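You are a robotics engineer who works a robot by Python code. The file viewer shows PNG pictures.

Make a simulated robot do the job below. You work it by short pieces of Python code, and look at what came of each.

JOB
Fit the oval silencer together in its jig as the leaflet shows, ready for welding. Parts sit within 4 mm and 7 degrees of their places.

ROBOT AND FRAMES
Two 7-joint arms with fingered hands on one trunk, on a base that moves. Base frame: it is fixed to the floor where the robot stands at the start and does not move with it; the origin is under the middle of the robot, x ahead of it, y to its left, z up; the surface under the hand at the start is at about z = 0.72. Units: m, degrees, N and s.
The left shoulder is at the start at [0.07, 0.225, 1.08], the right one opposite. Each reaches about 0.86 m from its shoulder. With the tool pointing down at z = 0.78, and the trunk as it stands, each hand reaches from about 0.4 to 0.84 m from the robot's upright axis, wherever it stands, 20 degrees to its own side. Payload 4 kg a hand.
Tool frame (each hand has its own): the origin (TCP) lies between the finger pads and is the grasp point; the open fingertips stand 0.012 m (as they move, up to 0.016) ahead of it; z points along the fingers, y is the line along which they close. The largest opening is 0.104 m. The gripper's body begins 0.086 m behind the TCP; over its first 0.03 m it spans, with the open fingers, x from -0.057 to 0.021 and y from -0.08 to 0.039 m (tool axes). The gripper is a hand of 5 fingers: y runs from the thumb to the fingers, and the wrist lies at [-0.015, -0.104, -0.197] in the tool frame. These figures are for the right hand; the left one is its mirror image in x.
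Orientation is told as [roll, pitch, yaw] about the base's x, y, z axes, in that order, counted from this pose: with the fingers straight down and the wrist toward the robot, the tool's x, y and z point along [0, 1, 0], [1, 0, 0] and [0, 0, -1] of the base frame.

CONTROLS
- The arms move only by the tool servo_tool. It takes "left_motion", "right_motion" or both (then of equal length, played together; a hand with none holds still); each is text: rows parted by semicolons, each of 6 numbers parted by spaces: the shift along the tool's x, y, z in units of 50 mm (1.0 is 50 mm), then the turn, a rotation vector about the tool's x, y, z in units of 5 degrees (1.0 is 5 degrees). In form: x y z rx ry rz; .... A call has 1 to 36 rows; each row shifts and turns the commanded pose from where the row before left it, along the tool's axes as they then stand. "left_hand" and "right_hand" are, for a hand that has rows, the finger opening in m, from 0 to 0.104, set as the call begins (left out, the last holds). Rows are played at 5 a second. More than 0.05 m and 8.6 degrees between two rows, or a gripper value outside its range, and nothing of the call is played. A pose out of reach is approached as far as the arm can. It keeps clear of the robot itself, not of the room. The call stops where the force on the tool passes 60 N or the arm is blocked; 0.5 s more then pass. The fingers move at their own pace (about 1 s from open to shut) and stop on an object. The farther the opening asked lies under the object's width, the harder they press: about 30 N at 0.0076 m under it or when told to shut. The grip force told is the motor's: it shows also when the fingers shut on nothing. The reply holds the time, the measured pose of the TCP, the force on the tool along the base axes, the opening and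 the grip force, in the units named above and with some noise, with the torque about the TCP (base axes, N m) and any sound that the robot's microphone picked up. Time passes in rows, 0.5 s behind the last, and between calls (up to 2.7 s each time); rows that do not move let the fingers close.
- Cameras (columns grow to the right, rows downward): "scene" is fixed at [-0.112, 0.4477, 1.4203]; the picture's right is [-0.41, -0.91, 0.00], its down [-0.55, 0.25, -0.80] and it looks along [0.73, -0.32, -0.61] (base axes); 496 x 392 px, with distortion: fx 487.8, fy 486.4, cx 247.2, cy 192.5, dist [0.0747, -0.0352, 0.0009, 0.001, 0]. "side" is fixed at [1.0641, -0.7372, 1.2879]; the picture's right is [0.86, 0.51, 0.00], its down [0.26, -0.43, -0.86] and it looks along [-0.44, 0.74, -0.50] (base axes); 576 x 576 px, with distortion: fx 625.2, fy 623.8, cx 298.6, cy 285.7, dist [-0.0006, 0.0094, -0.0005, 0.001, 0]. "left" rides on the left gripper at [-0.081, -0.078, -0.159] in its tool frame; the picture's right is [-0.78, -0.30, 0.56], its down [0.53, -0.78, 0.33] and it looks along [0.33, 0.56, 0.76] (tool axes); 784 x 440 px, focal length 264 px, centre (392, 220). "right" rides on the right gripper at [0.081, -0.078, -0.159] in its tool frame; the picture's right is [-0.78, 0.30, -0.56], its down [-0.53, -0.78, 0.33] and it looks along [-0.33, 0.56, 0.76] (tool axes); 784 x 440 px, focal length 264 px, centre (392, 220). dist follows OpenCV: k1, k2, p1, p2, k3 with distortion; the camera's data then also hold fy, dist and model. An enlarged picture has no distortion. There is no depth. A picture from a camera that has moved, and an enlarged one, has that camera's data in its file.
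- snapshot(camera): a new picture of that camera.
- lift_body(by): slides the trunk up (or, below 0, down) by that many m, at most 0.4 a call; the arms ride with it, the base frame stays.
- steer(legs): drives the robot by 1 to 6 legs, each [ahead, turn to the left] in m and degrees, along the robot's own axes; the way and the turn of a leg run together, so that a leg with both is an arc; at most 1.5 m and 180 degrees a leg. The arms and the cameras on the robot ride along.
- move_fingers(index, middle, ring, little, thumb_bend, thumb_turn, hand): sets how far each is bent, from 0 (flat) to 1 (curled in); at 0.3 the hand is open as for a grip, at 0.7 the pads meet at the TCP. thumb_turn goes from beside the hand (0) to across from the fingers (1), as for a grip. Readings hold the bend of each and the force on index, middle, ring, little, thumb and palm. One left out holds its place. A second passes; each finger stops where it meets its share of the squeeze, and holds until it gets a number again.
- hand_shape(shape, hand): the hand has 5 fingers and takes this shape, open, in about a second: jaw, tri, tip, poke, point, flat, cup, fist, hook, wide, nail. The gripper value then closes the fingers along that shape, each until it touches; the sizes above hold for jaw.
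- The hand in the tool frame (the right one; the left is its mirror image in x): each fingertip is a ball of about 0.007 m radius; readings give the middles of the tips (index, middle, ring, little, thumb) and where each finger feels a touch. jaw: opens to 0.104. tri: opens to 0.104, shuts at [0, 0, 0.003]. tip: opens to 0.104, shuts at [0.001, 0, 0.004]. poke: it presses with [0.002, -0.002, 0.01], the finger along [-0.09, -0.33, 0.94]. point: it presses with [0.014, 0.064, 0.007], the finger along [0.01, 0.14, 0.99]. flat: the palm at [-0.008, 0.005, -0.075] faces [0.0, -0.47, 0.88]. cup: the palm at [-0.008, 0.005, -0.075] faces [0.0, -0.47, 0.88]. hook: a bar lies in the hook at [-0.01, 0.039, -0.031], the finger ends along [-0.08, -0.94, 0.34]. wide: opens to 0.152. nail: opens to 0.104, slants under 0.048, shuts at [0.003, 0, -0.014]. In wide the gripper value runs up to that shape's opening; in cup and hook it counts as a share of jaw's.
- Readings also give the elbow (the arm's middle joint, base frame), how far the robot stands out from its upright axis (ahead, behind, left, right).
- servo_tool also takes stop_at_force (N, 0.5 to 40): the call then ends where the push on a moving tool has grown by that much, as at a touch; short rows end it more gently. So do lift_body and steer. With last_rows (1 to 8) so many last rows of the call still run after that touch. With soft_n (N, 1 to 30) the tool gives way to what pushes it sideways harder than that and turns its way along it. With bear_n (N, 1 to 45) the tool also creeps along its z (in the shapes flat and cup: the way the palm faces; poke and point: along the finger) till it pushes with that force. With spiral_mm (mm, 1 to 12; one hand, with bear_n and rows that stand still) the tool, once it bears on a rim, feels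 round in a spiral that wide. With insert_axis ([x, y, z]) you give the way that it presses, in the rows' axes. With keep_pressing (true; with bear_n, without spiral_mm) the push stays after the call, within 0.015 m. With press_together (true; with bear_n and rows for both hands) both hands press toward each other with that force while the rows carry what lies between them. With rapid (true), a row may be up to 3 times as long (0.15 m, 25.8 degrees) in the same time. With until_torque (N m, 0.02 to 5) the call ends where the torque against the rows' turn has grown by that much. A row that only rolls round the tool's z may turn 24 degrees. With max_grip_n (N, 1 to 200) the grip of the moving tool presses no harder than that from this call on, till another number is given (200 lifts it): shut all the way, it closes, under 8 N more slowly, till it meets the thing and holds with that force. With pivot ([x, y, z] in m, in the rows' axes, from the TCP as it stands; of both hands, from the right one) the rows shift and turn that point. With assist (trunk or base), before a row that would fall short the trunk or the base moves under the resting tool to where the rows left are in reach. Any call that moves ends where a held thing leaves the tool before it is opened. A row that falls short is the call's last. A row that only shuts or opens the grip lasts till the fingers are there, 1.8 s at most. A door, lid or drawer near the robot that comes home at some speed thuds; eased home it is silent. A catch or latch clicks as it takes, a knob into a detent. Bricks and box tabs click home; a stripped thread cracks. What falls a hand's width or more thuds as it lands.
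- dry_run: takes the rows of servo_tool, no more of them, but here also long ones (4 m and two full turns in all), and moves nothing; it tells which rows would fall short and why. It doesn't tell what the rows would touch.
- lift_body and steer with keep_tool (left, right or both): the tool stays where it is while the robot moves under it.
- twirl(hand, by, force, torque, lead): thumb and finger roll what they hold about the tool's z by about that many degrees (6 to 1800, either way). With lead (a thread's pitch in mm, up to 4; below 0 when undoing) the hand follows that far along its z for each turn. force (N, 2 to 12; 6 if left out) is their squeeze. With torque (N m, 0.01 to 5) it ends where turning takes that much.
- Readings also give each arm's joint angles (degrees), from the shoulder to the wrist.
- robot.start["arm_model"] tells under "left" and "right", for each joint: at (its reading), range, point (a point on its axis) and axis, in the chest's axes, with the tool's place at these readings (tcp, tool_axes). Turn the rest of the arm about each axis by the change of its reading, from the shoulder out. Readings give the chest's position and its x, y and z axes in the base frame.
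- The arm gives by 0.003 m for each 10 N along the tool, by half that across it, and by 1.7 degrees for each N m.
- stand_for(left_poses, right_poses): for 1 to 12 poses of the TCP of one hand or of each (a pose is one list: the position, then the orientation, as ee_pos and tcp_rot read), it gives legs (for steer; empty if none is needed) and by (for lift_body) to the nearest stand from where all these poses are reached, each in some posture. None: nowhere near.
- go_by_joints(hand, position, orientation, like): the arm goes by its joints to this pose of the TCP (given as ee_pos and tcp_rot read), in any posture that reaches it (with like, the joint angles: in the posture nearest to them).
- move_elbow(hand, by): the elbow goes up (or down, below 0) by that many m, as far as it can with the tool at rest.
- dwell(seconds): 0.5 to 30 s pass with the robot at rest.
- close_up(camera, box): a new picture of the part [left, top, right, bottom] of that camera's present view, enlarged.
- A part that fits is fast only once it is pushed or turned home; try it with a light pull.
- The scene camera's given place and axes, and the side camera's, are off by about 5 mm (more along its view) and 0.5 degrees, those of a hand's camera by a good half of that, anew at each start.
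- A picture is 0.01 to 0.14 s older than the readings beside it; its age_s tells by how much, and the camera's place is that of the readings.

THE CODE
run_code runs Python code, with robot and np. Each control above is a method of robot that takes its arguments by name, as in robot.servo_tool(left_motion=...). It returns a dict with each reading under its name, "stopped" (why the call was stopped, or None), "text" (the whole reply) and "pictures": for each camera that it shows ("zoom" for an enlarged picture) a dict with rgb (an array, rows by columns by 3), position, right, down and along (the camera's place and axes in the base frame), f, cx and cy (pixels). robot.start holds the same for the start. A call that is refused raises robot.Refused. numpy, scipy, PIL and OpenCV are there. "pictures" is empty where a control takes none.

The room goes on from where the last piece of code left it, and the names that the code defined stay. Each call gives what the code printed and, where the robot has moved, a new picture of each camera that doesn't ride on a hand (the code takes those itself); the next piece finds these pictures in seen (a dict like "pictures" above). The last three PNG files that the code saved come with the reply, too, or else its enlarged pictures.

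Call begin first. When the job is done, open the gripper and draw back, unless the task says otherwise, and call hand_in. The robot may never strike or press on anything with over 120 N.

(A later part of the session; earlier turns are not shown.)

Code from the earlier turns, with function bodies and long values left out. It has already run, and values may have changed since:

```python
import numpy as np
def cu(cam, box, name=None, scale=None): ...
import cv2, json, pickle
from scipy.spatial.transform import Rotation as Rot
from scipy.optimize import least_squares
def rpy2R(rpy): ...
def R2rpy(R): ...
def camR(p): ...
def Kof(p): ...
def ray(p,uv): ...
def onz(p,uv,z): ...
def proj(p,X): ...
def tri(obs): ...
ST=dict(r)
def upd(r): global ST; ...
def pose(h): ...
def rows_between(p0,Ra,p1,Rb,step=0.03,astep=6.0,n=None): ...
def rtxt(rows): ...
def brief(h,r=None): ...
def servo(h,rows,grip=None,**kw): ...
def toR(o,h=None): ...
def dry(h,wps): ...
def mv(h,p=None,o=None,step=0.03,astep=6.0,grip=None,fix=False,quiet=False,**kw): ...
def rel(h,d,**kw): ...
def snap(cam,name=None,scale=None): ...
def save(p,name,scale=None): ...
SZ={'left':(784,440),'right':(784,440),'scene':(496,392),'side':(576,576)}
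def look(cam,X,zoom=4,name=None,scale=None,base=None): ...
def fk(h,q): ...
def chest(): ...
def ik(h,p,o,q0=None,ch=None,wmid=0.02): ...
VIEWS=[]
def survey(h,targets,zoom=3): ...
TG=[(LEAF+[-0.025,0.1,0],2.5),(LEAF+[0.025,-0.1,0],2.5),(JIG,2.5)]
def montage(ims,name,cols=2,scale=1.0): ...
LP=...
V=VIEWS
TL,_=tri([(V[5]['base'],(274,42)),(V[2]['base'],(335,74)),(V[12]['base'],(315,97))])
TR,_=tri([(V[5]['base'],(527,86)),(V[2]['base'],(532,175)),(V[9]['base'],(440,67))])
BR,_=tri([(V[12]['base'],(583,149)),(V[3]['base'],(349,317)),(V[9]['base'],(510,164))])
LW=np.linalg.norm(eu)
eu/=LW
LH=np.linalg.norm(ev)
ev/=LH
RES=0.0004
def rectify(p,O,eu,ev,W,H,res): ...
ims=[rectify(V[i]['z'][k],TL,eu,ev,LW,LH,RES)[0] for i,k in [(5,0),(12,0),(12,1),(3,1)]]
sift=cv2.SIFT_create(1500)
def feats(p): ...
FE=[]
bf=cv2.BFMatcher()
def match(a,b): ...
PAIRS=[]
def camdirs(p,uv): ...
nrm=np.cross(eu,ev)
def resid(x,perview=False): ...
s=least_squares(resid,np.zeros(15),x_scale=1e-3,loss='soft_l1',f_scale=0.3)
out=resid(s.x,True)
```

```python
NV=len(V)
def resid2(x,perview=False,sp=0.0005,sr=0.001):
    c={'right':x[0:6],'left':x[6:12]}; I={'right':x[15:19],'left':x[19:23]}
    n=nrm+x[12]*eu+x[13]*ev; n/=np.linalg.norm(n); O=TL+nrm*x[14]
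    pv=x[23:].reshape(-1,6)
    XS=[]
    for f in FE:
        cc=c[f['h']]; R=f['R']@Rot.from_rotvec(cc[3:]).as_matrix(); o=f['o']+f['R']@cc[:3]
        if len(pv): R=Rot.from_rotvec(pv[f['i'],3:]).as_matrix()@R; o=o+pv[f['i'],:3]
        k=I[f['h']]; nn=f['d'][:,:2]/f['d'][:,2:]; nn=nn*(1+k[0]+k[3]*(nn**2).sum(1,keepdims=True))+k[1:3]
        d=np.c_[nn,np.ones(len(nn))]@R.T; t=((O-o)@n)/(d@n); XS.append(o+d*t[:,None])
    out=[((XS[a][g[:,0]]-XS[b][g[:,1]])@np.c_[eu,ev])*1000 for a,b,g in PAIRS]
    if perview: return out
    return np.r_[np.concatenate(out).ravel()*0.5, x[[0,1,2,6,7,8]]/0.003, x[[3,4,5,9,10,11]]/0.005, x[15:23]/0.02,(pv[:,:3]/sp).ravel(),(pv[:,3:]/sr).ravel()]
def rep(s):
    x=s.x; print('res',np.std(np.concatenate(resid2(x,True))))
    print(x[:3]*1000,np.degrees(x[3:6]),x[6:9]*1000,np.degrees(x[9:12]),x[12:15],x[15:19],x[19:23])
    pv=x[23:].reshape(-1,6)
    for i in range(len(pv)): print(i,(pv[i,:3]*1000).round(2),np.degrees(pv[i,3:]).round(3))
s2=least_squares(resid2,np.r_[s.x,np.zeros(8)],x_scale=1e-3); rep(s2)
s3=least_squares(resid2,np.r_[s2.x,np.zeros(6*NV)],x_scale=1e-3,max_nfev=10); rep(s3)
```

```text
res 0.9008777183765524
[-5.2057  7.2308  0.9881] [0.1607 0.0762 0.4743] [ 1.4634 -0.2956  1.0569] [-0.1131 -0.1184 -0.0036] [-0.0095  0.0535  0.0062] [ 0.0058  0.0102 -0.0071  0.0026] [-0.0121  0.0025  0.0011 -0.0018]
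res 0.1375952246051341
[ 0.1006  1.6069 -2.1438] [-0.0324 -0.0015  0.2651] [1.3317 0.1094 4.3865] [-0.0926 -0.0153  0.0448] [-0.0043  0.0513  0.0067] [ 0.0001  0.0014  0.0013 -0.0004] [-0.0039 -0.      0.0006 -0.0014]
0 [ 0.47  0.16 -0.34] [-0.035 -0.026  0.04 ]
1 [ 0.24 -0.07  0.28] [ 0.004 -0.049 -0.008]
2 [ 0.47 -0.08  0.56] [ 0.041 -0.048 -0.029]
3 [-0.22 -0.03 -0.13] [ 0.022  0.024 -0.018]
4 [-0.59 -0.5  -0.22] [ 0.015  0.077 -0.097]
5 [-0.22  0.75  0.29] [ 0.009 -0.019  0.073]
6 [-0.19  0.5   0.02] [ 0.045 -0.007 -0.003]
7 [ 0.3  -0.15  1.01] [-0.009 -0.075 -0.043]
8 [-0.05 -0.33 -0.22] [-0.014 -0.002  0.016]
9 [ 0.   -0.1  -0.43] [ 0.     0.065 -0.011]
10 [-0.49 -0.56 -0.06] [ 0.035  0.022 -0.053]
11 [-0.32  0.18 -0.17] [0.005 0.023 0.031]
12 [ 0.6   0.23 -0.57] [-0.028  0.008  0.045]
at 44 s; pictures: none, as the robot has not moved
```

```python
from scipy.ndimage import map_coordinates, gaussian_filter
CAL={'right':s3.x[0:6].copy(),'left':s3.x[6:12].copy(),'scene':np.zeros(6),'side':np.zeros(6)}
def cor(p,cam=None,extra=None):
    if p.get('cor'): p=p['raw']
    cam=cam or p['cam']; c=CAL[cam]; R=camR(p); q=dict(p); q['raw']=p; q['cor']=True; q['cam']=cam
    o=np.array(p['position'])+R@c[:3]; R=R@Rot.from_rotvec(c[3:]).as_matrix()
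    if extra is not None: o=o+extra[:3]; R=Rot.from_rotvec(extra[3:]).as_matrix()@R
    q['position']=o; q['right'],q['down'],q['along']=R.T
    return q
def pj(p,X):
    if p.get('dist') is not None: return np.atleast_2d(proj(p,X))
    Xc=(np.atleast_2d(X)-p['position'])@np.array([p['right'],p['down'],p['along']]).T
    return np.c_[Xc[:,0]/Xc[:,2]*p['f']+p['cx'],Xc[:,1]/Xc[:,2]*p.get('fy',p['f'])+p['cy']]
def ell(c,a,b,yaw,n=72,t0=0,t1=360,R=None):
    t=np.radians(np.linspace(t0,t1,n,endpoint=(t1-t0)<360)); P=np.c_[a*np.cos(t),b*np.sin(t),0*t]@Rot.from_euler('z',yaw,degrees=True).as_matrix().T
    if R is not None: P=P@R.T
    return P+np.array(c)
def seg(A,B,n=20,m=0.05):
    t=np.linspace(m,1-m,n)[:,None]; return np.array(A)*(1-t)+np.array(B)*t
def smooth(p,sg=1.0):
    k='_sm%g'%sg; raw=p.get('raw',p)
    if k not in raw: raw[k]=gaussian_filter(p['rgb'].astype(np.float32),(sg,sg,0))
    return raw[k]
def find_edges(p,C,rad,thr=2.0,sign=0,sg=1.0):
    uv=pj(p,C); tg=np.gradient(uv,axis=0); tg/=np.linalg.norm(tg,axis=1,keepdims=True)+1e-9; nr=np.c_[tg[:,1],-tg[:,0]]
    im=smooth(p,sg); H,W=im.shape[:2]
    s=np.arange(-rad-1,rad+1.01,0.5)
    prof=0
    for k in (-1.5,0,1.5):
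        P=uv[:,None,:]+nr[:,None,:]*s[None,:,None]+k*tg[:,None,:]
        prof=prof+np.stack([map_coordinates(im[...,c],[P[...,1],P[...,0]],order=1,mode='nearest') for c in range(3)],-1)/3
    d=np.gradient(prof,0.5,axis=1)
    g=np.linalg.norm(d,axis=2)/np.sqrt(3) if sign==0 else np.maximum(sign*d.mean(2),0)
    gw=g*(1-0.3*(s/(rad+1))**2); gw[:,:2]=0; gw[:,-2:]=0
    i=gw.argmax(1); i=np.clip(i,1,len(s)-2); ar=np.arange(len(i))
    y0,y1,y2=g[ar,i-1],g[ar,i],g[ar,i+1]; den=y0-2*y1+y2
    off=np.where(den<-1e-6,0.5*(y0-y2)/np.minimum(den,-1e-6),0).clip(-1,1)
    E=uv+nr*(s[i]+off*0.5)[:,None]
    ok=(y1>thr)&(y1>=y0)&(y1>=y2)&(uv[:,0]>3)&(uv[:,0]<W-4)&(uv[:,1]>3)&(uv[:,1]<H-4)
    if p.get('mask') is not None:
        ok&=p['mask'][E[:,1].clip(0,H-1).astype(int),E[:,0].clip(0,W-1).astype(int)]>0
    return E,nr,ok
def efit(model,x0,pics,rads=(12,6,3,2),free=None,thr=2.0,prior=None,verbose=True,sg=1.0):
    x=np.array(x0,float); free=list(range(len(x))) if free is None else list(free)
    for rad in rads:
        obs=[]
        for k,p in enumerate(pics):
            for j,C in enumerate(model(x,p)):
                sign=0
                if isinstance(C,tuple): C,sign=C
                E,nr,ok=find_edges(p,C,rad,thr,sign,sg); obs.append((k,j,E,nr,ok))
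        def f(z,per=False):
            xx=x.copy(); xx[free]=z; M=[model(xx,p) for p in pics]; out=[]
            for k,j,E,nr,ok in obs:
                C=M[k][j]; C=C[0] if isinstance(C,tuple) else C
                out.append((((pj(pics[k],C)-E)*nr).sum(1))[ok])
            if per: return out
            if prior is not None: out.append(np.array(prior(xx)))
            return np.concatenate(out)
        s=least_squares(f,x[free],loss='cauchy',f_scale=max(0.5,rad/5),x_scale='jac',max_nfev=30); x[free]=s.x
    if verbose:
        out=f(s.x,True)
        for k in range(len(pics)):
            e=np.concatenate([o for o,ob in zip(out,obs) if ob[0]==k]); tot=sum(len(ob[4]) for ob in obs if ob[0]==k)
            if len(e): print(' pic',k,'inl %d/%d'%((abs(e)<1).sum(),tot),'med %.2f'%np.median(abs(e)),end=';')
        print()
    return x
def draw(p,curves,scale=1,col=(255,0,0),crop=None,r=1):
    im=cv2.resize(p['rgb'],None,fx=scale,fy=scale,interpolation=cv2.INTER_CUBIC) if scale!=1 else p['rgb'].copy()
    cols=[(255,0,0),(0,255,0),(255,255,0),(0,255,255),(255,0,255),(255,128,0)]
    for j,C in enumerate(curves):
        C=C[0] if isinstance(C,tuple) else C
        for u,v in pj(p,C):
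            if abs(u)<5000 and abs(v)<5000: cv2.circle(im,(int(round(((u+0.5)*scale-0.5)*16)),int(round(((v+0.5)*scale-0.5)*16))),int(r*16),cols[j%6],-1,cv2.LINE_AA,4)
    return im
def Rz(a): return Rot.from_euler('z',a,degrees=True).as_matrix()
def jigmodel(x,p=None):
    c=x[:3]; R=Rz(x[3]); L,W=x[4]/2,x[5]/2
    K=[c+R@np.array([sx*L,sy*W,0]) for sx,sy in ((1,1),(-1,1),(-1,-1),(1,-1))]
    return [seg(K[i],K[(i+1)%4]) for i in range(4)]
for nm,a,b in [('FL',(253,160),(381,257)),('BL',(257,107),(462,147)),('BR',(375,108),(519,260)),('FR',(384,295),(416,321))]: pass
b5,b12=cor(V[5]['base']),cor(V[12]['base'])
K=[tri([(b5,a),(b12,b)]) for a,b in [((253,295),(417,323)),((257,229),(381,257)),((375,228),(466,202)),((384,294),(519,260))]]
print(K)
```

```text
[(array([0.4621, 0.0462, 0.9669]), array([0.0105, 0.0105])), (array([0.5855, 0.1086, 0.8319]), array([0.004, 0.004])), (array([ 0.7173, -0.0637,  0.7018]), array([0.0062, 0.0062])), (array([ 0.5558, -0.0985,  0.7595]), array([0.0016, 0.0016]))]
at 44 s; pictures: none, as the robot has not moved
```

```python
b2=cor(V[2]['base'])
K=[tri([(b5,a),(b12,b),(b2,c)]) for a,b,c in [((253,295),(417,323),(181,193)),((257,229),(381,257),(243,170)),((375,228),(466,202),(323,220)),((384,294),(519,260),(280,258))]]
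print(K); K=np.array([k[0] for k in K])
d=(K[0]+K[1]-K[2]-K[3])/2
x0=np.r_[K.mean(0),np.degrees(np.arctan2(d[1],d[0])),np.linalg.norm(d),np.linalg.norm(K[1]+K[2]-K[0]-K[3])/2]; print(x0)
JP=[cor(v['z'][2]) for v in V]
xj=efit(jigmodel,x0,JP,rads=(10,5,3,2)); print(xj)
montage([draw(JP[i],jigmodel(xj)) for i in (0,2,3,5,7,10)],'a.png')
```

```text
[(array([0.4903, 0.0774, 0.817 ]), array([0.0148, 0.012 , 0.003 ])), (array([0.5946, 0.115 , 0.811 ]), array([0.0046, 0.0037, 0.001 ])), (array([ 0.6529, -0.0504,  0.8042]), array([0.0071, 0.0072, 0.0036])), (array([ 0.5428, -0.0889,  0.804 ]), array([0.0012, 0.0034, 0.0024]))]
[  0.5702   0.0133   0.8091 108.4736   0.1751   0.1138]
 pic 0 inl 45/80 med 0.47; pic 1 inl 34/80 med 0.61; pic 2 inl 34/80 med 0.28; pic 3 inl 34/80 med 0.11; pic 4 inl 53/80 med 0.60; pic 5 inl 31/80 med 1.05; pic 6 inl 7/80 med 1.24; pic 7 inl 41/80 med 0.42; pic 8 inl 59/80 med 0.49; pic 9 inl 66/80 med 0.47; pic 10 inl 51/80 med 0.53; pic 11 inl 32/80 med 1.02; pic 12 inl 33/80 med 0.78;
[  0.5693   0.0142   0.8107 107.7033   0.1787   0.1113]
at 44 s; pictures: a.png
```

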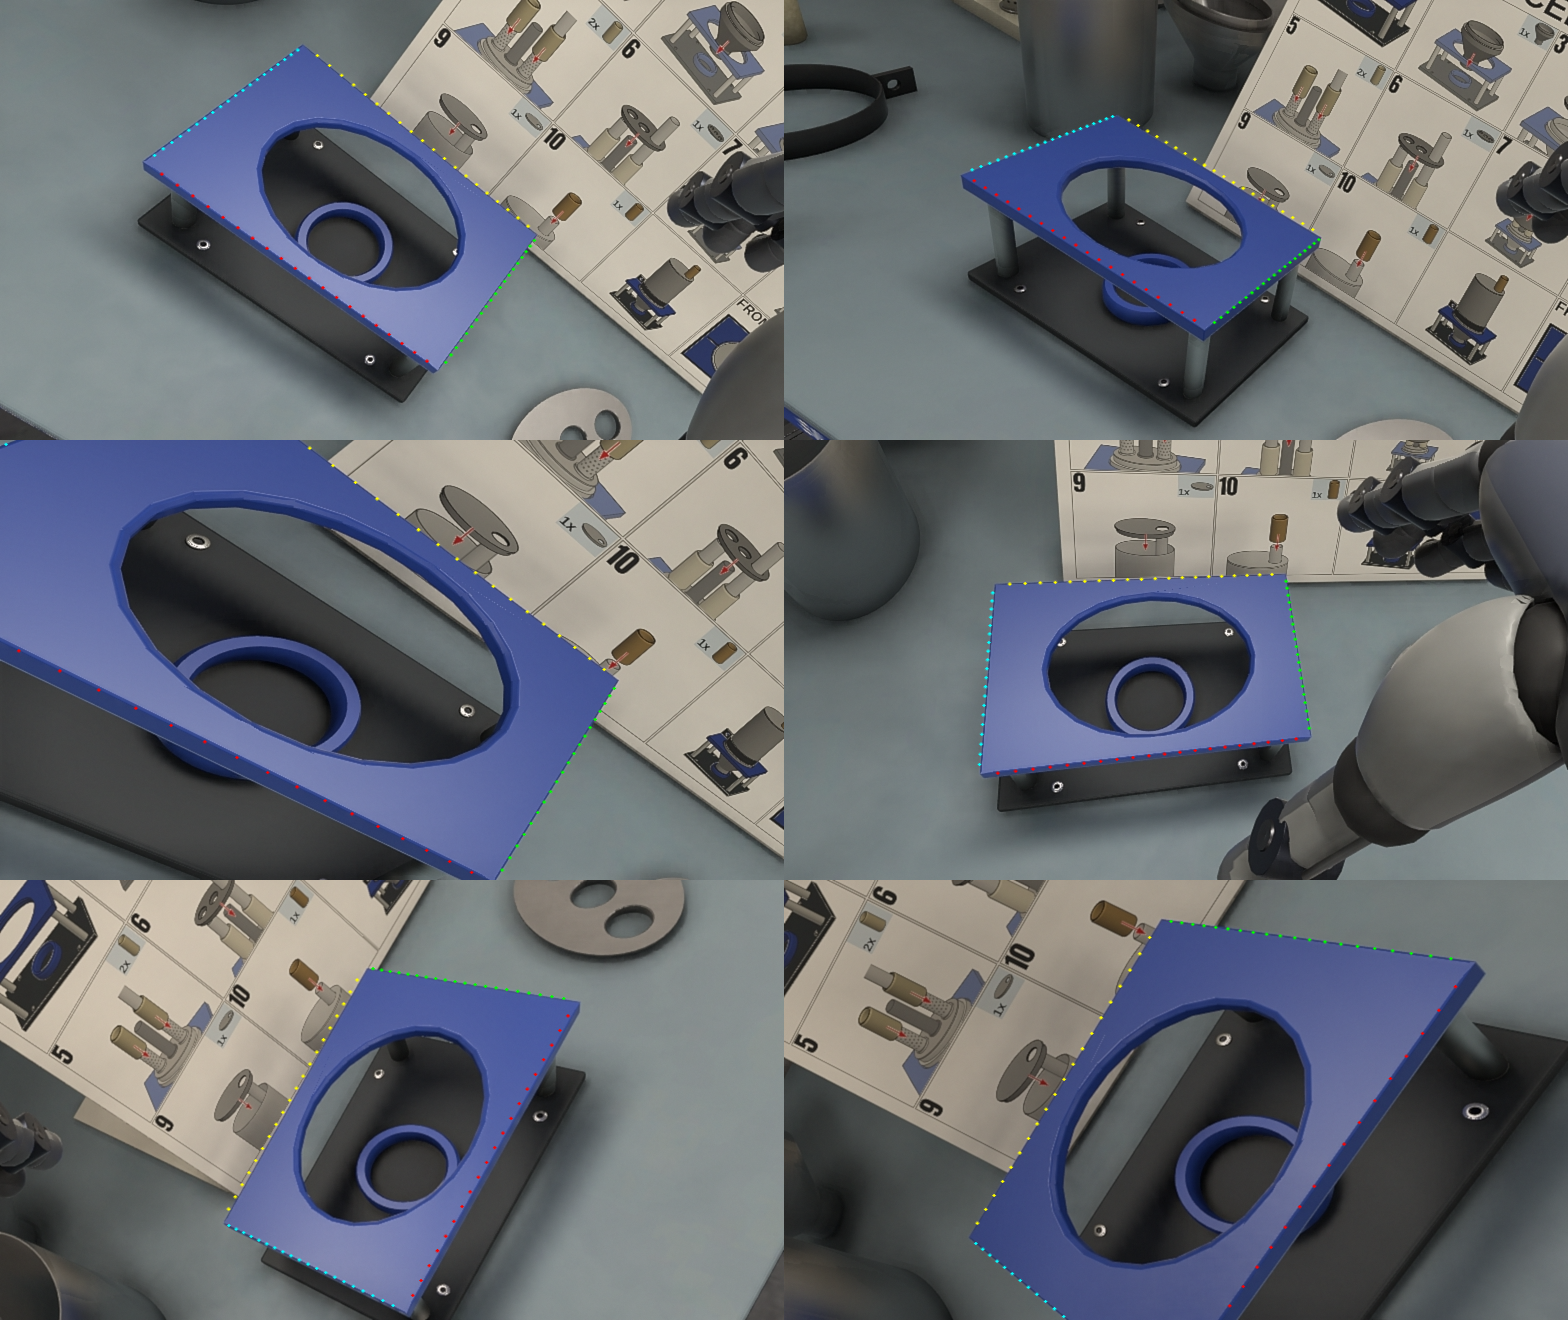

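```python
PV=s3.x[23:].reshape(-1,6)
def jig2(x,p):
    c=x[:3]; R=Rz(x[3]); L,W=x[4]/2,x[5]/2
    K=[c+R@np.array([sx*L,sy*W,0]) for sx,sy in ((1,1),(-1,1),(-1,-1),(1,-1))]
    out=[]
    for i in range(4):
        A,B=K[i],K[(i+1)%4]; nout=(A+B)/2-c
        vis=(p['position']-A)@nout>0   # side face visible -> use its lower edge
        out.append(seg(A,B)-(np.array([0,0,x[6]]) if vis else 0))
    rc=np.r_[x[7:10]]
    out.append(ell(rc,x[10],x[10],0,48))
    return out
JP=[cor(v['z'][2],extra=PV[i]) for i,v in enumerate(V)]
rc,_=tri([(JP[0],(344,243)),(JP[5],(366,257)),(JP[7],(408,287))]); print(rc,_)
x0=np.r_[xj[:2]+[0.0005,0],0.812,xj[3],0.18,0.11,0.008,rc,0.0265]
xj2=efit(jig2,x0,JP,rads=(8,5,3,2)); print(xj2)
montage([draw(JP[i],jig2(xj2,JP[i])) for i in (0,2,3,5,7,10)],'a.png')
```

```text
[0.5659 0.014  0.7485] [0.0004 0.0014 0.001 ]
 pic 0 inl 53/128 med 0.92; pic 1 inl 90/128 med 0.28; pic 2 inl 101/128 med 0.19; pic 3 inl 55/128 med 0.44; pic 4 inl 92/128 med 0.51; pic 5 inl 58/128 med 0.51; pic 6 inl 53/128 med 0.46; pic 7 inl 90/128 med 0.31; pic 8 inl 79/128 med 0.15; pic 9 inl 74/128 med 0.44; pic 10 inl 40/128 med 1.08; pic 11 inl 69/128 med 0.64; pic 12 inl 94/128 med 0.57;
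[  0.5687   0.0139   0.8115 107.5815   0.1781   0.111    0.0008   0.5688   0.0141   0.7436   0.0284]
at 44 s; pictures: a.png
```

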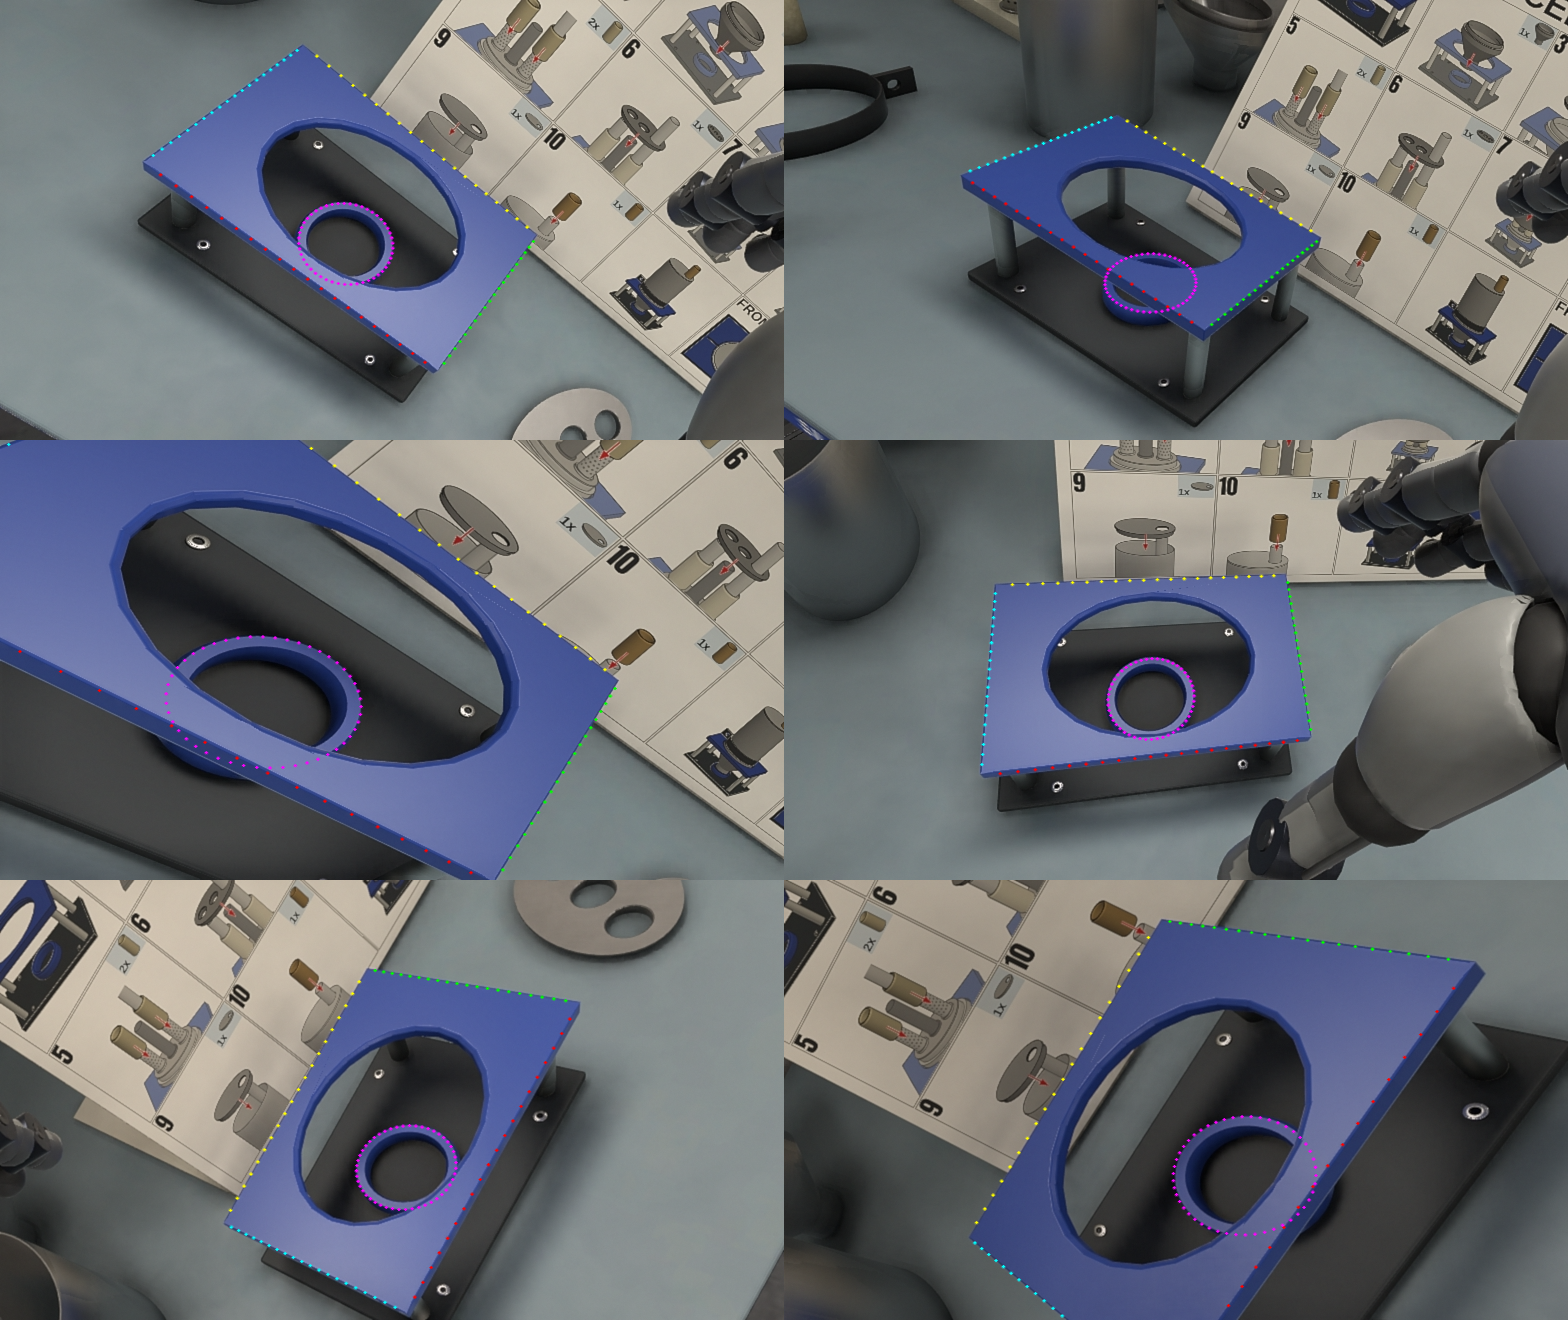

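```python
def jig3(x,p=None):
    c=x[:3]; R=Rz(x[3]); L,W=x[4]/2,x[5]/2
    K=[c+R@np.array([sx*L,sy*W,0]) for sx,sy in ((1,1),(-1,1),(-1,-1),(1,-1))]
    out=[seg(K[i],K[(i+1)%4],25) for i in range(4)]
    out.append(ell(np.r_[x[:2],x[6]],x[7],x[7],0,48))
    out.append(ell(c,x[8],x[9],x[3],72))
    return out
xj3=np.r_[xj2[:6],xj2[9],0.0275,0.056,0.042]
xj3=efit(jig3,xj3,JP,rads=(6,4,3),free=[8,9]); print(xj3)
# half pixel convention
def hp(p):
    if not p.get('hp'): p['cx']-=0.5; p['cy']-=0.5; p['hp']=True
    return p
for v in V:
    hp(v['base'])
    for z in v['z']:
        if z is not None: hp(z)
for f in FE: f['d']=camdirs(f['p'],f['uv'])
PAIRS2=[(a,b,g[:12]) for a,b,g in PAIRS]
def jointres(x,obs,per=False):
    c={'right':x[0:6],'left':x[6:12]}
    n=nrm+x[12]*eu+x[13]*ev; n/=np.linalg.norm(n); O=TL+nrm*x[14]
    xj=x[15:25]; pv=x[25:].reshape(-1,6); XS=[]
    for f in FE:
        cc=c[f['h']]; R=Rot.from_rotvec(pv[f['i'],3:]).as_matrix()@f['R']@Rot.from_rotvec(cc[3:]).as_matrix(); o=f['o']+f['R']@cc[:3]+pv[f['i'],:3]
        d=f['d']@R.T; t=((O-o)@n)/(d@n); XS.append(o+d*t[:,None])
    out=np.concatenate([((XS[a][g[:,0]]-XS[b][g[:,1]])@np.c_[eu,ev]).ravel()*1000 for a,b,g in PAIRS2])
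    CAL['right']=x[0:6]; CAL['left']=x[6:12]
    M=jig3(xj); P=[cor(v['z'][2],extra=pv[i]) for i,v in enumerate(V)]
    e=np.concatenate([((pj(P[k],M[j])-E)*nr).sum(1)[ok] for k,j,E,nr,ok in obs])
    if per: return out,e
    return np.r_[out*1.0,e*1.0,x[[0,1,2,6,7,8]]/0.003*0.5, x[[3,4,5,9,10,11]]/0.005*0.5,(pv[:,:3]/0.0005*0.5).ravel(),(pv[:,3:]/0.001*0.5).ravel()]
X=np.r_[s3.x[:15],xj3,PV.ravel()]
for rad in (5,3,2):
    jointres(X,[(0,0,np.zeros((25,2)),np.zeros((25,2)),np.ones(25,bool))])
    pv=X[25:].reshape(-1,6); obs=[]
    for k,v in enumerate(V):
        p=cor(v['z'][2],extra=pv[k])
        for j,C in enumerate(jig3(X[15:25])):
            obs.append((k,j)+find_edges(p,C,rad))
    s=least_squares(jointres,X,args=(obs,),x_scale=np.r_[np.ones(18)*1e-3,0.1,np.ones(len(X)-19)*1e-3],loss='soft_l1',f_scale=0.6,max_nfev=8); X=s.x
    a,e=jointres(X,obs,True); print(a.std(),np.median(abs(e)))
print(X[:3]*1000,np.degrees(X[3:6]),X[6:9]*1000,np.degrees(X[9:12]),X[15:25])
pv=X[25:].reshape(-1,6)
for i in range(len(pv)): print(i,(pv[i,:3]*1000).round(2),np.degrees(pv[i,3:]).round(3))
JP=[cor(v['z'][2],extra=pv[i]) for i,v in enumerate(V)]
montage([draw(JP[i],jig3(X[15:25])) for i in (0,2,3,5,7,10)],'a.png')
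```

```text
pic 0 inl 65/220 med 1.09; pic 1 inl 121/220 med 0.69; pic 2 inl 113/220 med 0.59; pic 3 inl 61/220 med 1.05; pic 4 inl 130/220 med 0.53; pic 5 inl 85/220 med 1.28; pic 6 inl 68/220 med 1.04; pic 7 inl 98/220 med 0.67; pic 8 inl 87/220 med 0.73; pic 9 inl 88/220 med 0.69; pic 10 inl 61/220 med 1.14; pic 11 inl 81/220 med 1.07; pic 12 inl 94/220 med 0.73;
[  0.5687   0.0139   0.8115 107.5815   0.1781   0.111    0.7436   0.0275   0.0591   0.041 ]
0.14890552058783169 0.4580245202220521
0.14684759261063474 0.3119648017256476
0.14335742630783063 0.2590104591092693
[ 0.1682  0.9414 -3.4753] [-0.1013  0.0573  0.3218] [ 1.3317 -0.2702  5.1377] [-0.1096 -0.0932  0.0904] [  0.5689   0.0144   0.8112 107.5613   0.1789   0.111    0.7434   0.0285   0.0591   0.0416]
0 [ 0.29 -0.73 -0.59] [ 0.011 -0.017  0.117]
1 [0.52 0.02 0.26] [0.009 0.005 0.033]
2 [1.09 0.39 1.13] [0.019 0.046 0.019]
3 [-0.75 -0.35 -0.47] [ 0.012 -0.068 -0.051]
4 [0.18 0.57 0.32] [-0.068  0.283 -0.28 ]
5 [-1.24  1.41 -0.01] [-0.021 -0.064  0.013]
6 [0.19 0.61 0.01] [ 0.045  0.011 -0.029]
7 [-0.03 -0.03  1.57] [ 0.012 -0.049 -0.037]
8 [ 0.11 -0.6  -0.05] [-0.004  0.047  0.024]
9 [ 0.47 -0.44 -0.11] [-0.019  0.111 -0.035]
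10 [-1.36 -0.63 -0.16] [ 0.071 -0.094 -0.012]
11 [-1.18 -0.26 -0.05] [ 0.063 -0.001  0.12 ]
12 [ 0.11  0.93 -0.67] [-0.062 -0.022 -0.023]
at 44 s; pictures: a.png
```

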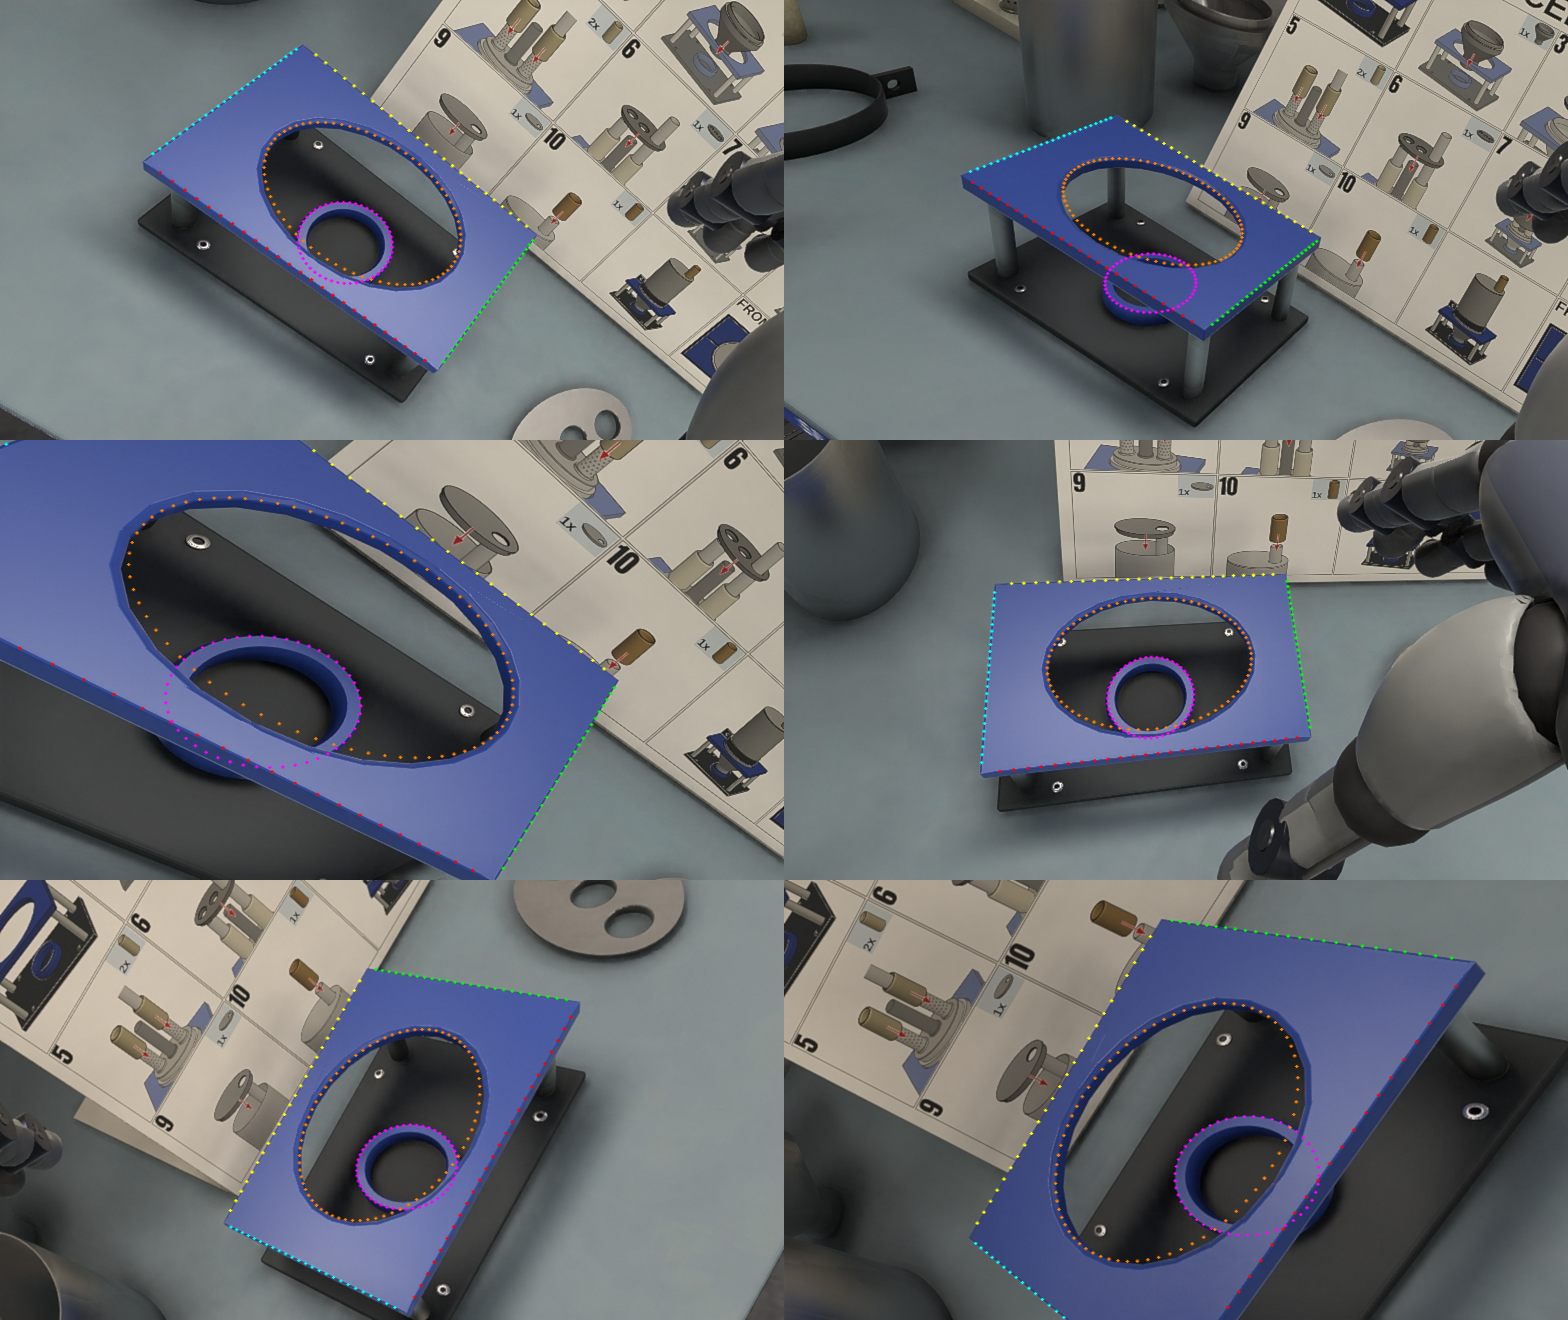

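```python
def blob(p,X,r=9):
    uv=pj(p,X)[0]; u,v=int(round(uv[0])),int(round(uv[1])); H,W=p['rgb'].shape[:2]
    if not(r+2<u<W-r-3 and r+2<v<H-r-3): return None
    rr=int(max(r,0.0075*p['f']/np.linalg.norm(X-p['position'])))
    if not(rr+2<u<W-rr-3 and rr+2<v<H-rr-3): return None
    w=p['rgb'][v-rr:v+rr+1,u-rr:u+rr+1].astype(float)
    if (w[...,2]-w[...,0]).max()>30: return None
    g=w.mean(2); border=np.r_[g[0],g[-1],g[:,0],g[:,-1]]
    if border.max()>100 or g.max()<130: return None
    m=(g>border.max()+15).astype(np.uint8); pts=np.argwhere(m)[:,::-1]
    if len(pts)<10: return None
    hull=cv2.convexHull(pts.astype(np.int32)); M=cv2.moments(hull)
    return np.array([M['m10']/M['m00']+u-rr,M['m01']/M['m00']+v-rr])
SCR=[tri([(JP[0],a),(JP[k],b)])[0] for a,k,b in [((203,246),7,(444,410)),((370,360),7,(540,236)),((318,146),10,(316,350))]]
SCR.append(SCR[1]+SCR[2]-SCR[0]); SCR=np.array(SCR); print(SCR)
BO=[(k,j,blob(JP[k],SCR[j])) for k in range(NV) for j in range(4)]; BO=[b for b in BO if b[2] is not None]; print(len(BO))
def jr2(x,obs,per=False):
    a,e=jointres(x[:-12],obs,True); pv=x[25:-12].reshape(-1,6); S=x[-12:].reshape(4,3)
    P=[cor(v['z'][2],extra=pv[i]) for i,v in enumerate(V)]
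    b=np.concatenate([pj(P[k],S[j])[0]-uv for k,j,uv in BO])
    if per: return a,e,b
    return np.r_[a,e,b*2,x[[0,1,2,6,7,8]]/0.003*0.5, x[[3,4,5,9,10,11]]/0.005*0.5,(pv[:,:3]/0.0005*0.5).ravel(),(pv[:,3:]/0.001*0.5).ravel()]
X2=np.r_[s3.x[:15],xj3,PV.ravel(),SCR.ravel()]
for rad in (6,4,3):
    CAL['right']=X2[:6];CAL['left']=X2[6:12]; pv=X2[25:-12].reshape(-1,6); obs=[]
    for k,v in enumerate(V):
        p=cor(v['z'][2],extra=pv[k]); M=jig3(X2[15:25])
        for j in range(4):
            C=M[j]; mid=C.mean(0); nout=mid-X2[15:18]; vis=(p['position']-mid)@nout>0
            sign=0
            if vis:
                E,nr,ok=find_edges(p,C,rad); o=pj(p,[mid,mid+0.01*nout]); sign=-np.sign((o[1]-o[0])@nr[12])
            obs.append((k,j)+find_edges(p,C,rad,2.0,sign))
    s=least_squares(jr2,X2,args=(obs,),x_scale=np.r_[np.ones(18)*1e-3,0.1,np.ones(len(X2)-19)*1e-3],loss='soft_l1',f_scale=0.6,max_nfev=8); X2=s.x
    a,e,b=jr2(X2,obs,True); print(a.std(),np.median(abs(e)),b.std())
print(X2[:3]*1000,np.degrees(X2[3:6]),X2[6:9]*1000,np.degrees(X2[9:12]),X2[15:25],X2[-12:].reshape(4,3),X2[-12:].reshape(4,3).mean(0))
pv=X2[25:-12].reshape(-1,6)
for i in range(len(pv)): print(i,(pv[i,:3]*1000).round(2),np.degrees(pv[i,3:]).round(3))
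JP=[cor(v['z'][2],extra=pv[i]) for i,v in enumerate(V)]
montage([draw(JP[i],jig3(X2[15:25])[:4]+[X2[-12:].reshape(4,3)]) for i in (3,4,7,10)],'a.png')
```

```text
[[ 0.5031  0.0559  0.7279]
 [ 0.5397 -0.0583  0.7285]
 [ 0.597   0.085   0.7322]
 [ 0.6336 -0.0293  0.7328]]
23
0.39217718217169806 0.7749598308670752 1.310614043353677
0.1725982111210775 0.28704300737296773 0.7239652372639073
0.1439618224800958 0.211762269378121 0.2611086257399534
[ 0.4591  1.6046 -3.1494] [-0.1    -0.0045  0.2896] [ 1.7094 -0.3185  5.1656] [-0.1418 -0.0834  0.0506] [  0.5688   0.0141   0.8108 107.6029   0.179    0.111    0.7436   0.0275   0.0591   0.041 ] [[ 0.5032  0.0558  0.7298]
 [ 0.5391 -0.0581  0.7302]
 [ 0.5981  0.0856  0.7301]
 [ 0.6336 -0.0278  0.7305]] [0.5685 0.0139 0.7302]
0 [ 0.62 -0.41 -0.48] [-0.012 -0.014  0.116]
1 [0.44 0.12 0.26] [ 0.019 -0.017  0.032]
2 [1.39 0.24 1.36] [0.028 0.056 0.017]
3 [-0.57 -0.01 -0.44] [-0.001 -0.063 -0.045]
4 [-0.47  0.28  0.17] [-0.029  0.17  -0.216]
5 [-0.9   1.19  0.08] [-0.038 -0.075  0.02 ]
6 [-0.03  0.52 -0.01] [ 0.058 -0.001 -0.02 ]
7 [ 0.02 -0.04  1.35] [ 0.013 -0.062 -0.05 ]
8 [ 0.13 -0.82 -0.27] [-0.015  0.03   0.024]
9 [ 0.53 -0.42 -0.48] [-0.017  0.081 -0.032]
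10 [-1.15 -0.85  0.03] [ 0.086 -0.042 -0.008]
11 [-0.92 -0.37 -0.18] [0.055 0.009 0.121]
12 [ 0.21  0.95 -0.88] [-0.045 -0.02  -0.027]
at 44 s; pictures: a.png
```

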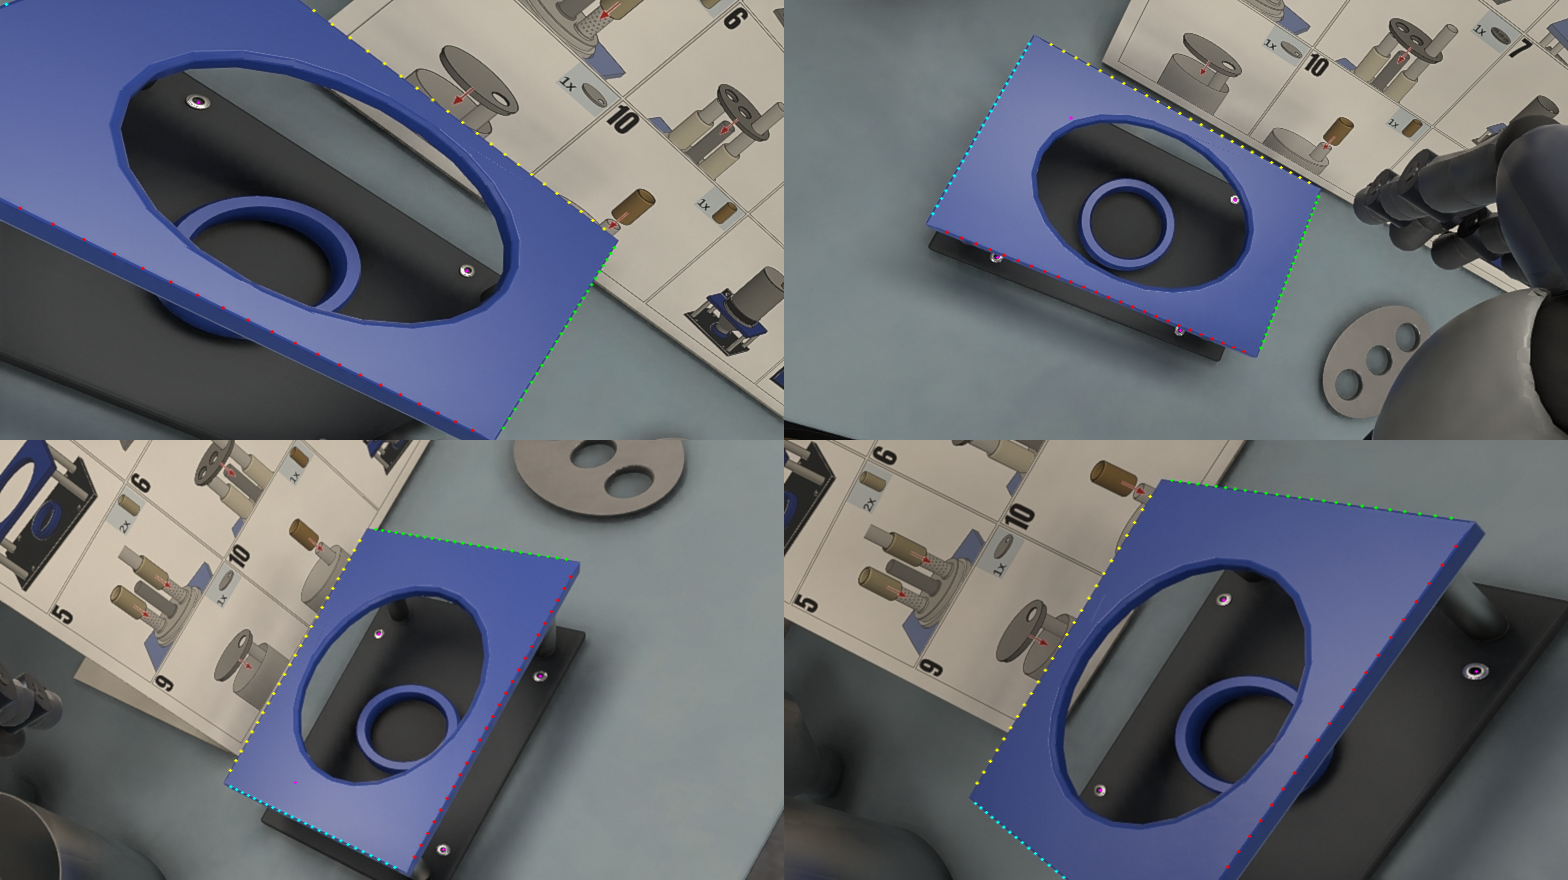

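```python
CAL['right']=X2[:6].copy(); CAL['left']=X2[6:12].copy()
JC=np.array([0.5687,0.0140,0.811]); JY=107.6; TZ=0.721
def base(cam):
    b=snap(cam); b['cam']=cam
    return cor(hp(b))
def shot(cam,X,zoom=4,b=None):
    b=b or base(cam)
    u,v=pj(b,np.array(X,float))[0]; W,H=SZ[cam]; w,h=W/zoom,H/zoom
    l=min(max(u-w/2,0),W-w); t=min(max(v-h/2,0),H-h)
    p=cu(cam,[round(l),round(t),round(l+w),round(t+h)]); p['cam']=cam
    return cor(hp(p))
def rest(t=0.5): return upd(robot.dwell(seconds=t))
PARTS=dict(cone=(0.785,0.27,0.79),shell=(0.65,0.24,0.82),rackB=(0.685,0.345,0.78),rackM=(0.665,0.41,0.79),rackL=(0.645,0.475,0.85),baffle2=(0.80,0.47,0.725),band=(0.45,0.285,0.73),sleeve1=(0.48,0.41,0.75),brass=(0.40,0.165,0.75))
SV=[]
def surv(h,names,zoom=4):
    rest(); b=base(h); d={'base':b}
    for n in names:
        X=np.array(PARTS[n]); u,v=pj(b,X)[0]
        if 0<u<784 and 0<v<440: d[n]=shot(h,X,zoom if n not in('shell','rackL') else 2.5,b)
    SV.append(d); return d
mv('left',(0.5,0.3,1.1),(0,0,15))
for p,o in [((0.52,0.45,1.08),(0,0,15)),((0.66,0.48,1.08),(0,0,10)),((0.64,0.33,1.08),(0,10,55))]:
    print(dry('left',[(p,o)])[:150])
    mv('left',p,o); surv('left',PARTS.keys()); print(ST['left_elbow'],ST['left_joint angles'])
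montage([d['base'] for d in SV],'a.png')
```

```text
left t=46.0 pos=[0.5, 0.3009, 1.0984] rot=[-0.3, 0.2, 15.0] F=[0.0, 0.3, 1.2] T=[0.0, 0.01, -0.02] w=0.1038 g=0.1 | left joints allow a turn about the tool's z of: [220.0, -120.0]
every row is in reach
left fingertips at the last pose, as now bent (base frame): [[0.577, 0.46, 1.078], [0.574, 0.476, 1.077], [0.57, 0.493, 1.081], 
left t=47.6 pos=[0.52, 0.4508, 1.0791] rot=[0.0, -0.1, 14.8] F=[-0.5, 0.2, -0.4] T=[0.0, -0.03, 0.0] w=0.1038 g=0.1 | left joints allow a turn about the tool's z of: [180.0, -150.0]
[0.1391, 0.5441, 1.1773] [41.1, 76.3, -24.8, 108.2, 62.1, -80.1, 37.8]
every row is in reach
left fingertips at the last pose, as now bent (base frame): [[0.718, 0.484, 1.078], [0.716, 0.501, 1.077], [0.714, 0.518, 1.081]
left t=49.6 pos=[0.66, 0.4824, 1.0823] rot=[-0.1, 0.4, 10.1] F=[0.4, 0.1, 0.3] T=[-0.03, 0.01, 0.0] w=0.1038 g=0.1 | left joints allow a turn about the tool's z of: [60.0, -100.0]
[0.2726, 0.4748, 1.1509] [64.3, 51.0, -32.8, 69.4, 51.5, -80.4, 11.8]
every row is in reach
left fingertips at the last pose, as now bent (base frame): [[0.676, 0.374, 1.066], [0.663, 0.384, 1.065], [0.65, 0.396, 1.068],
left t=52.1 pos=[0.6393, 0.3302, 1.0796] rot=[0.0, 9.8, 54.9] F=[0.7, 0.1, 0.0] T=[0.01, 0.03, 0.01] w=0.1038 g=0.1 | left joints allow a turn about the tool's z of: [140.0, -60.0]
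[0.3392, 0.3992, 1.1415] [69.1, 33.6, -40.6, 77.6, 31.6, -113.6, 69.5]
at 53 s; pictures: scene, side, a.png
```

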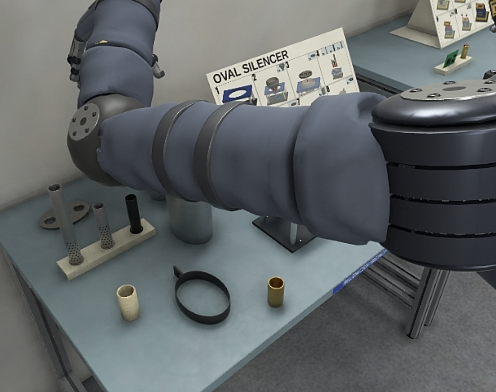

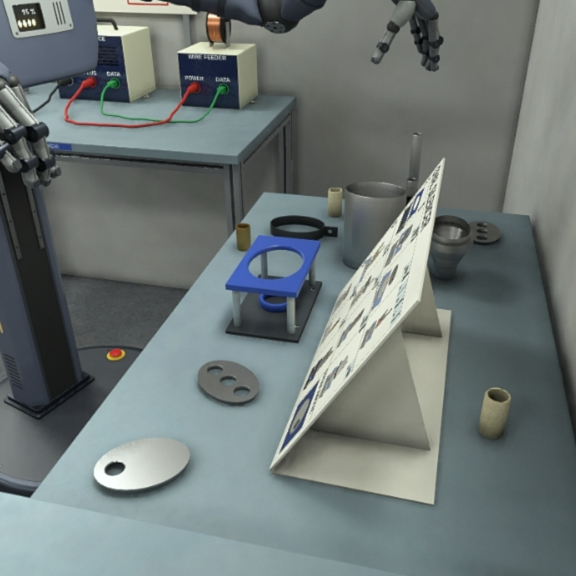

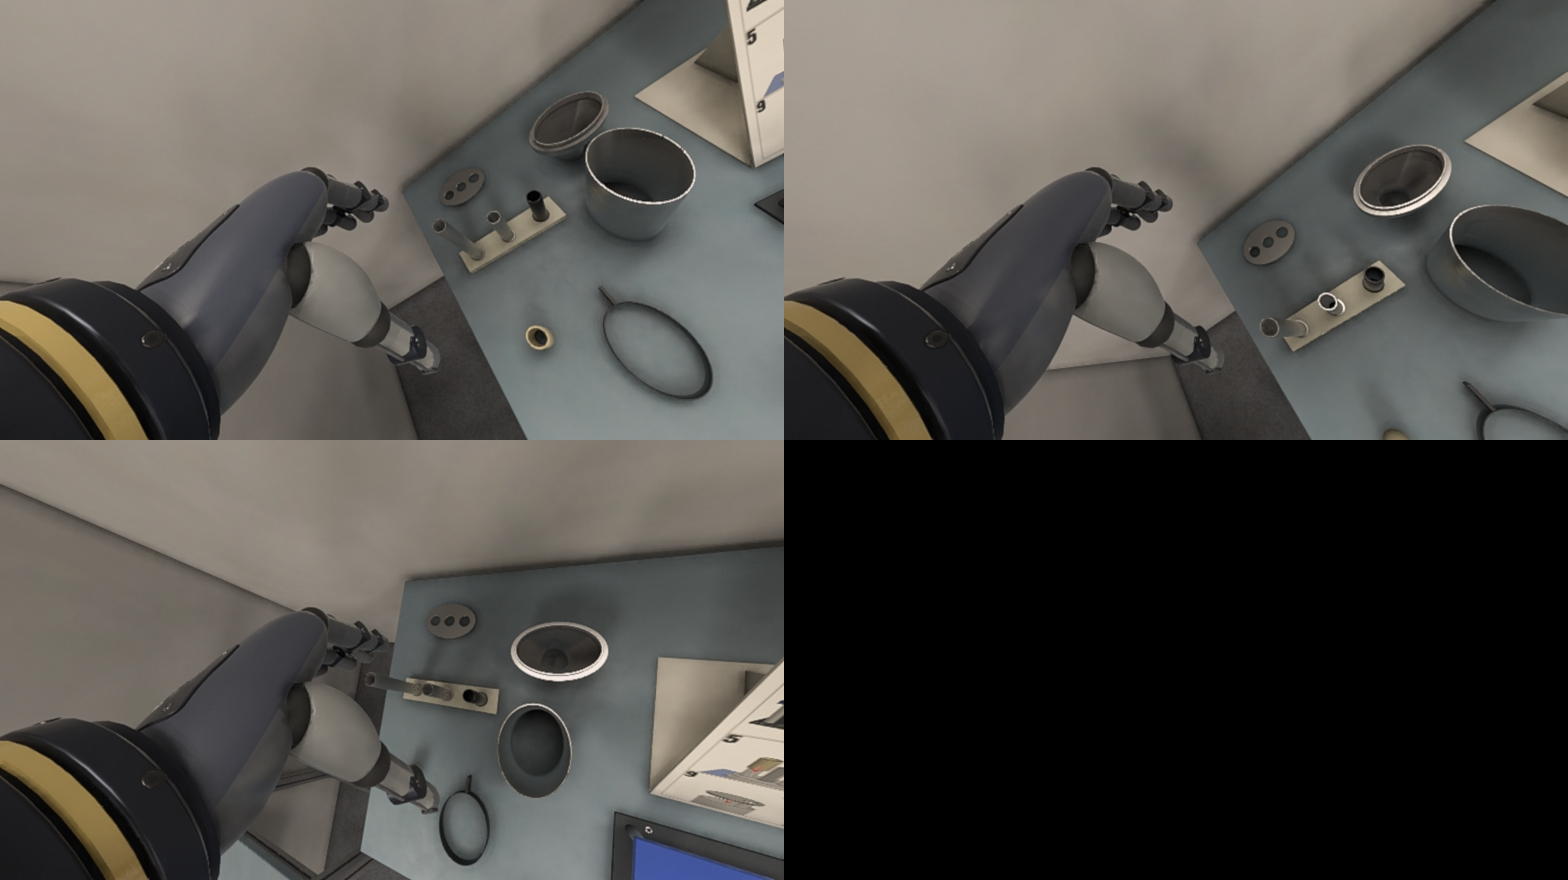

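```python
montage([SV[i][n] for i in range(3) for n in ('cone','baffle2')],'a.png')
montage([SV[i][n] for i in range(3) for n in ('rackM','rackL')],'b.png')
montage([SV[0]['shell'],SV[2]['shell'],SV[0]['band'],SV[2]['band'],SV[0]['sleeve1'],SV[2]['sleeve1']],'c.png')
```

```text
at 53 s; pictures: a.png, b.png, c.png
```

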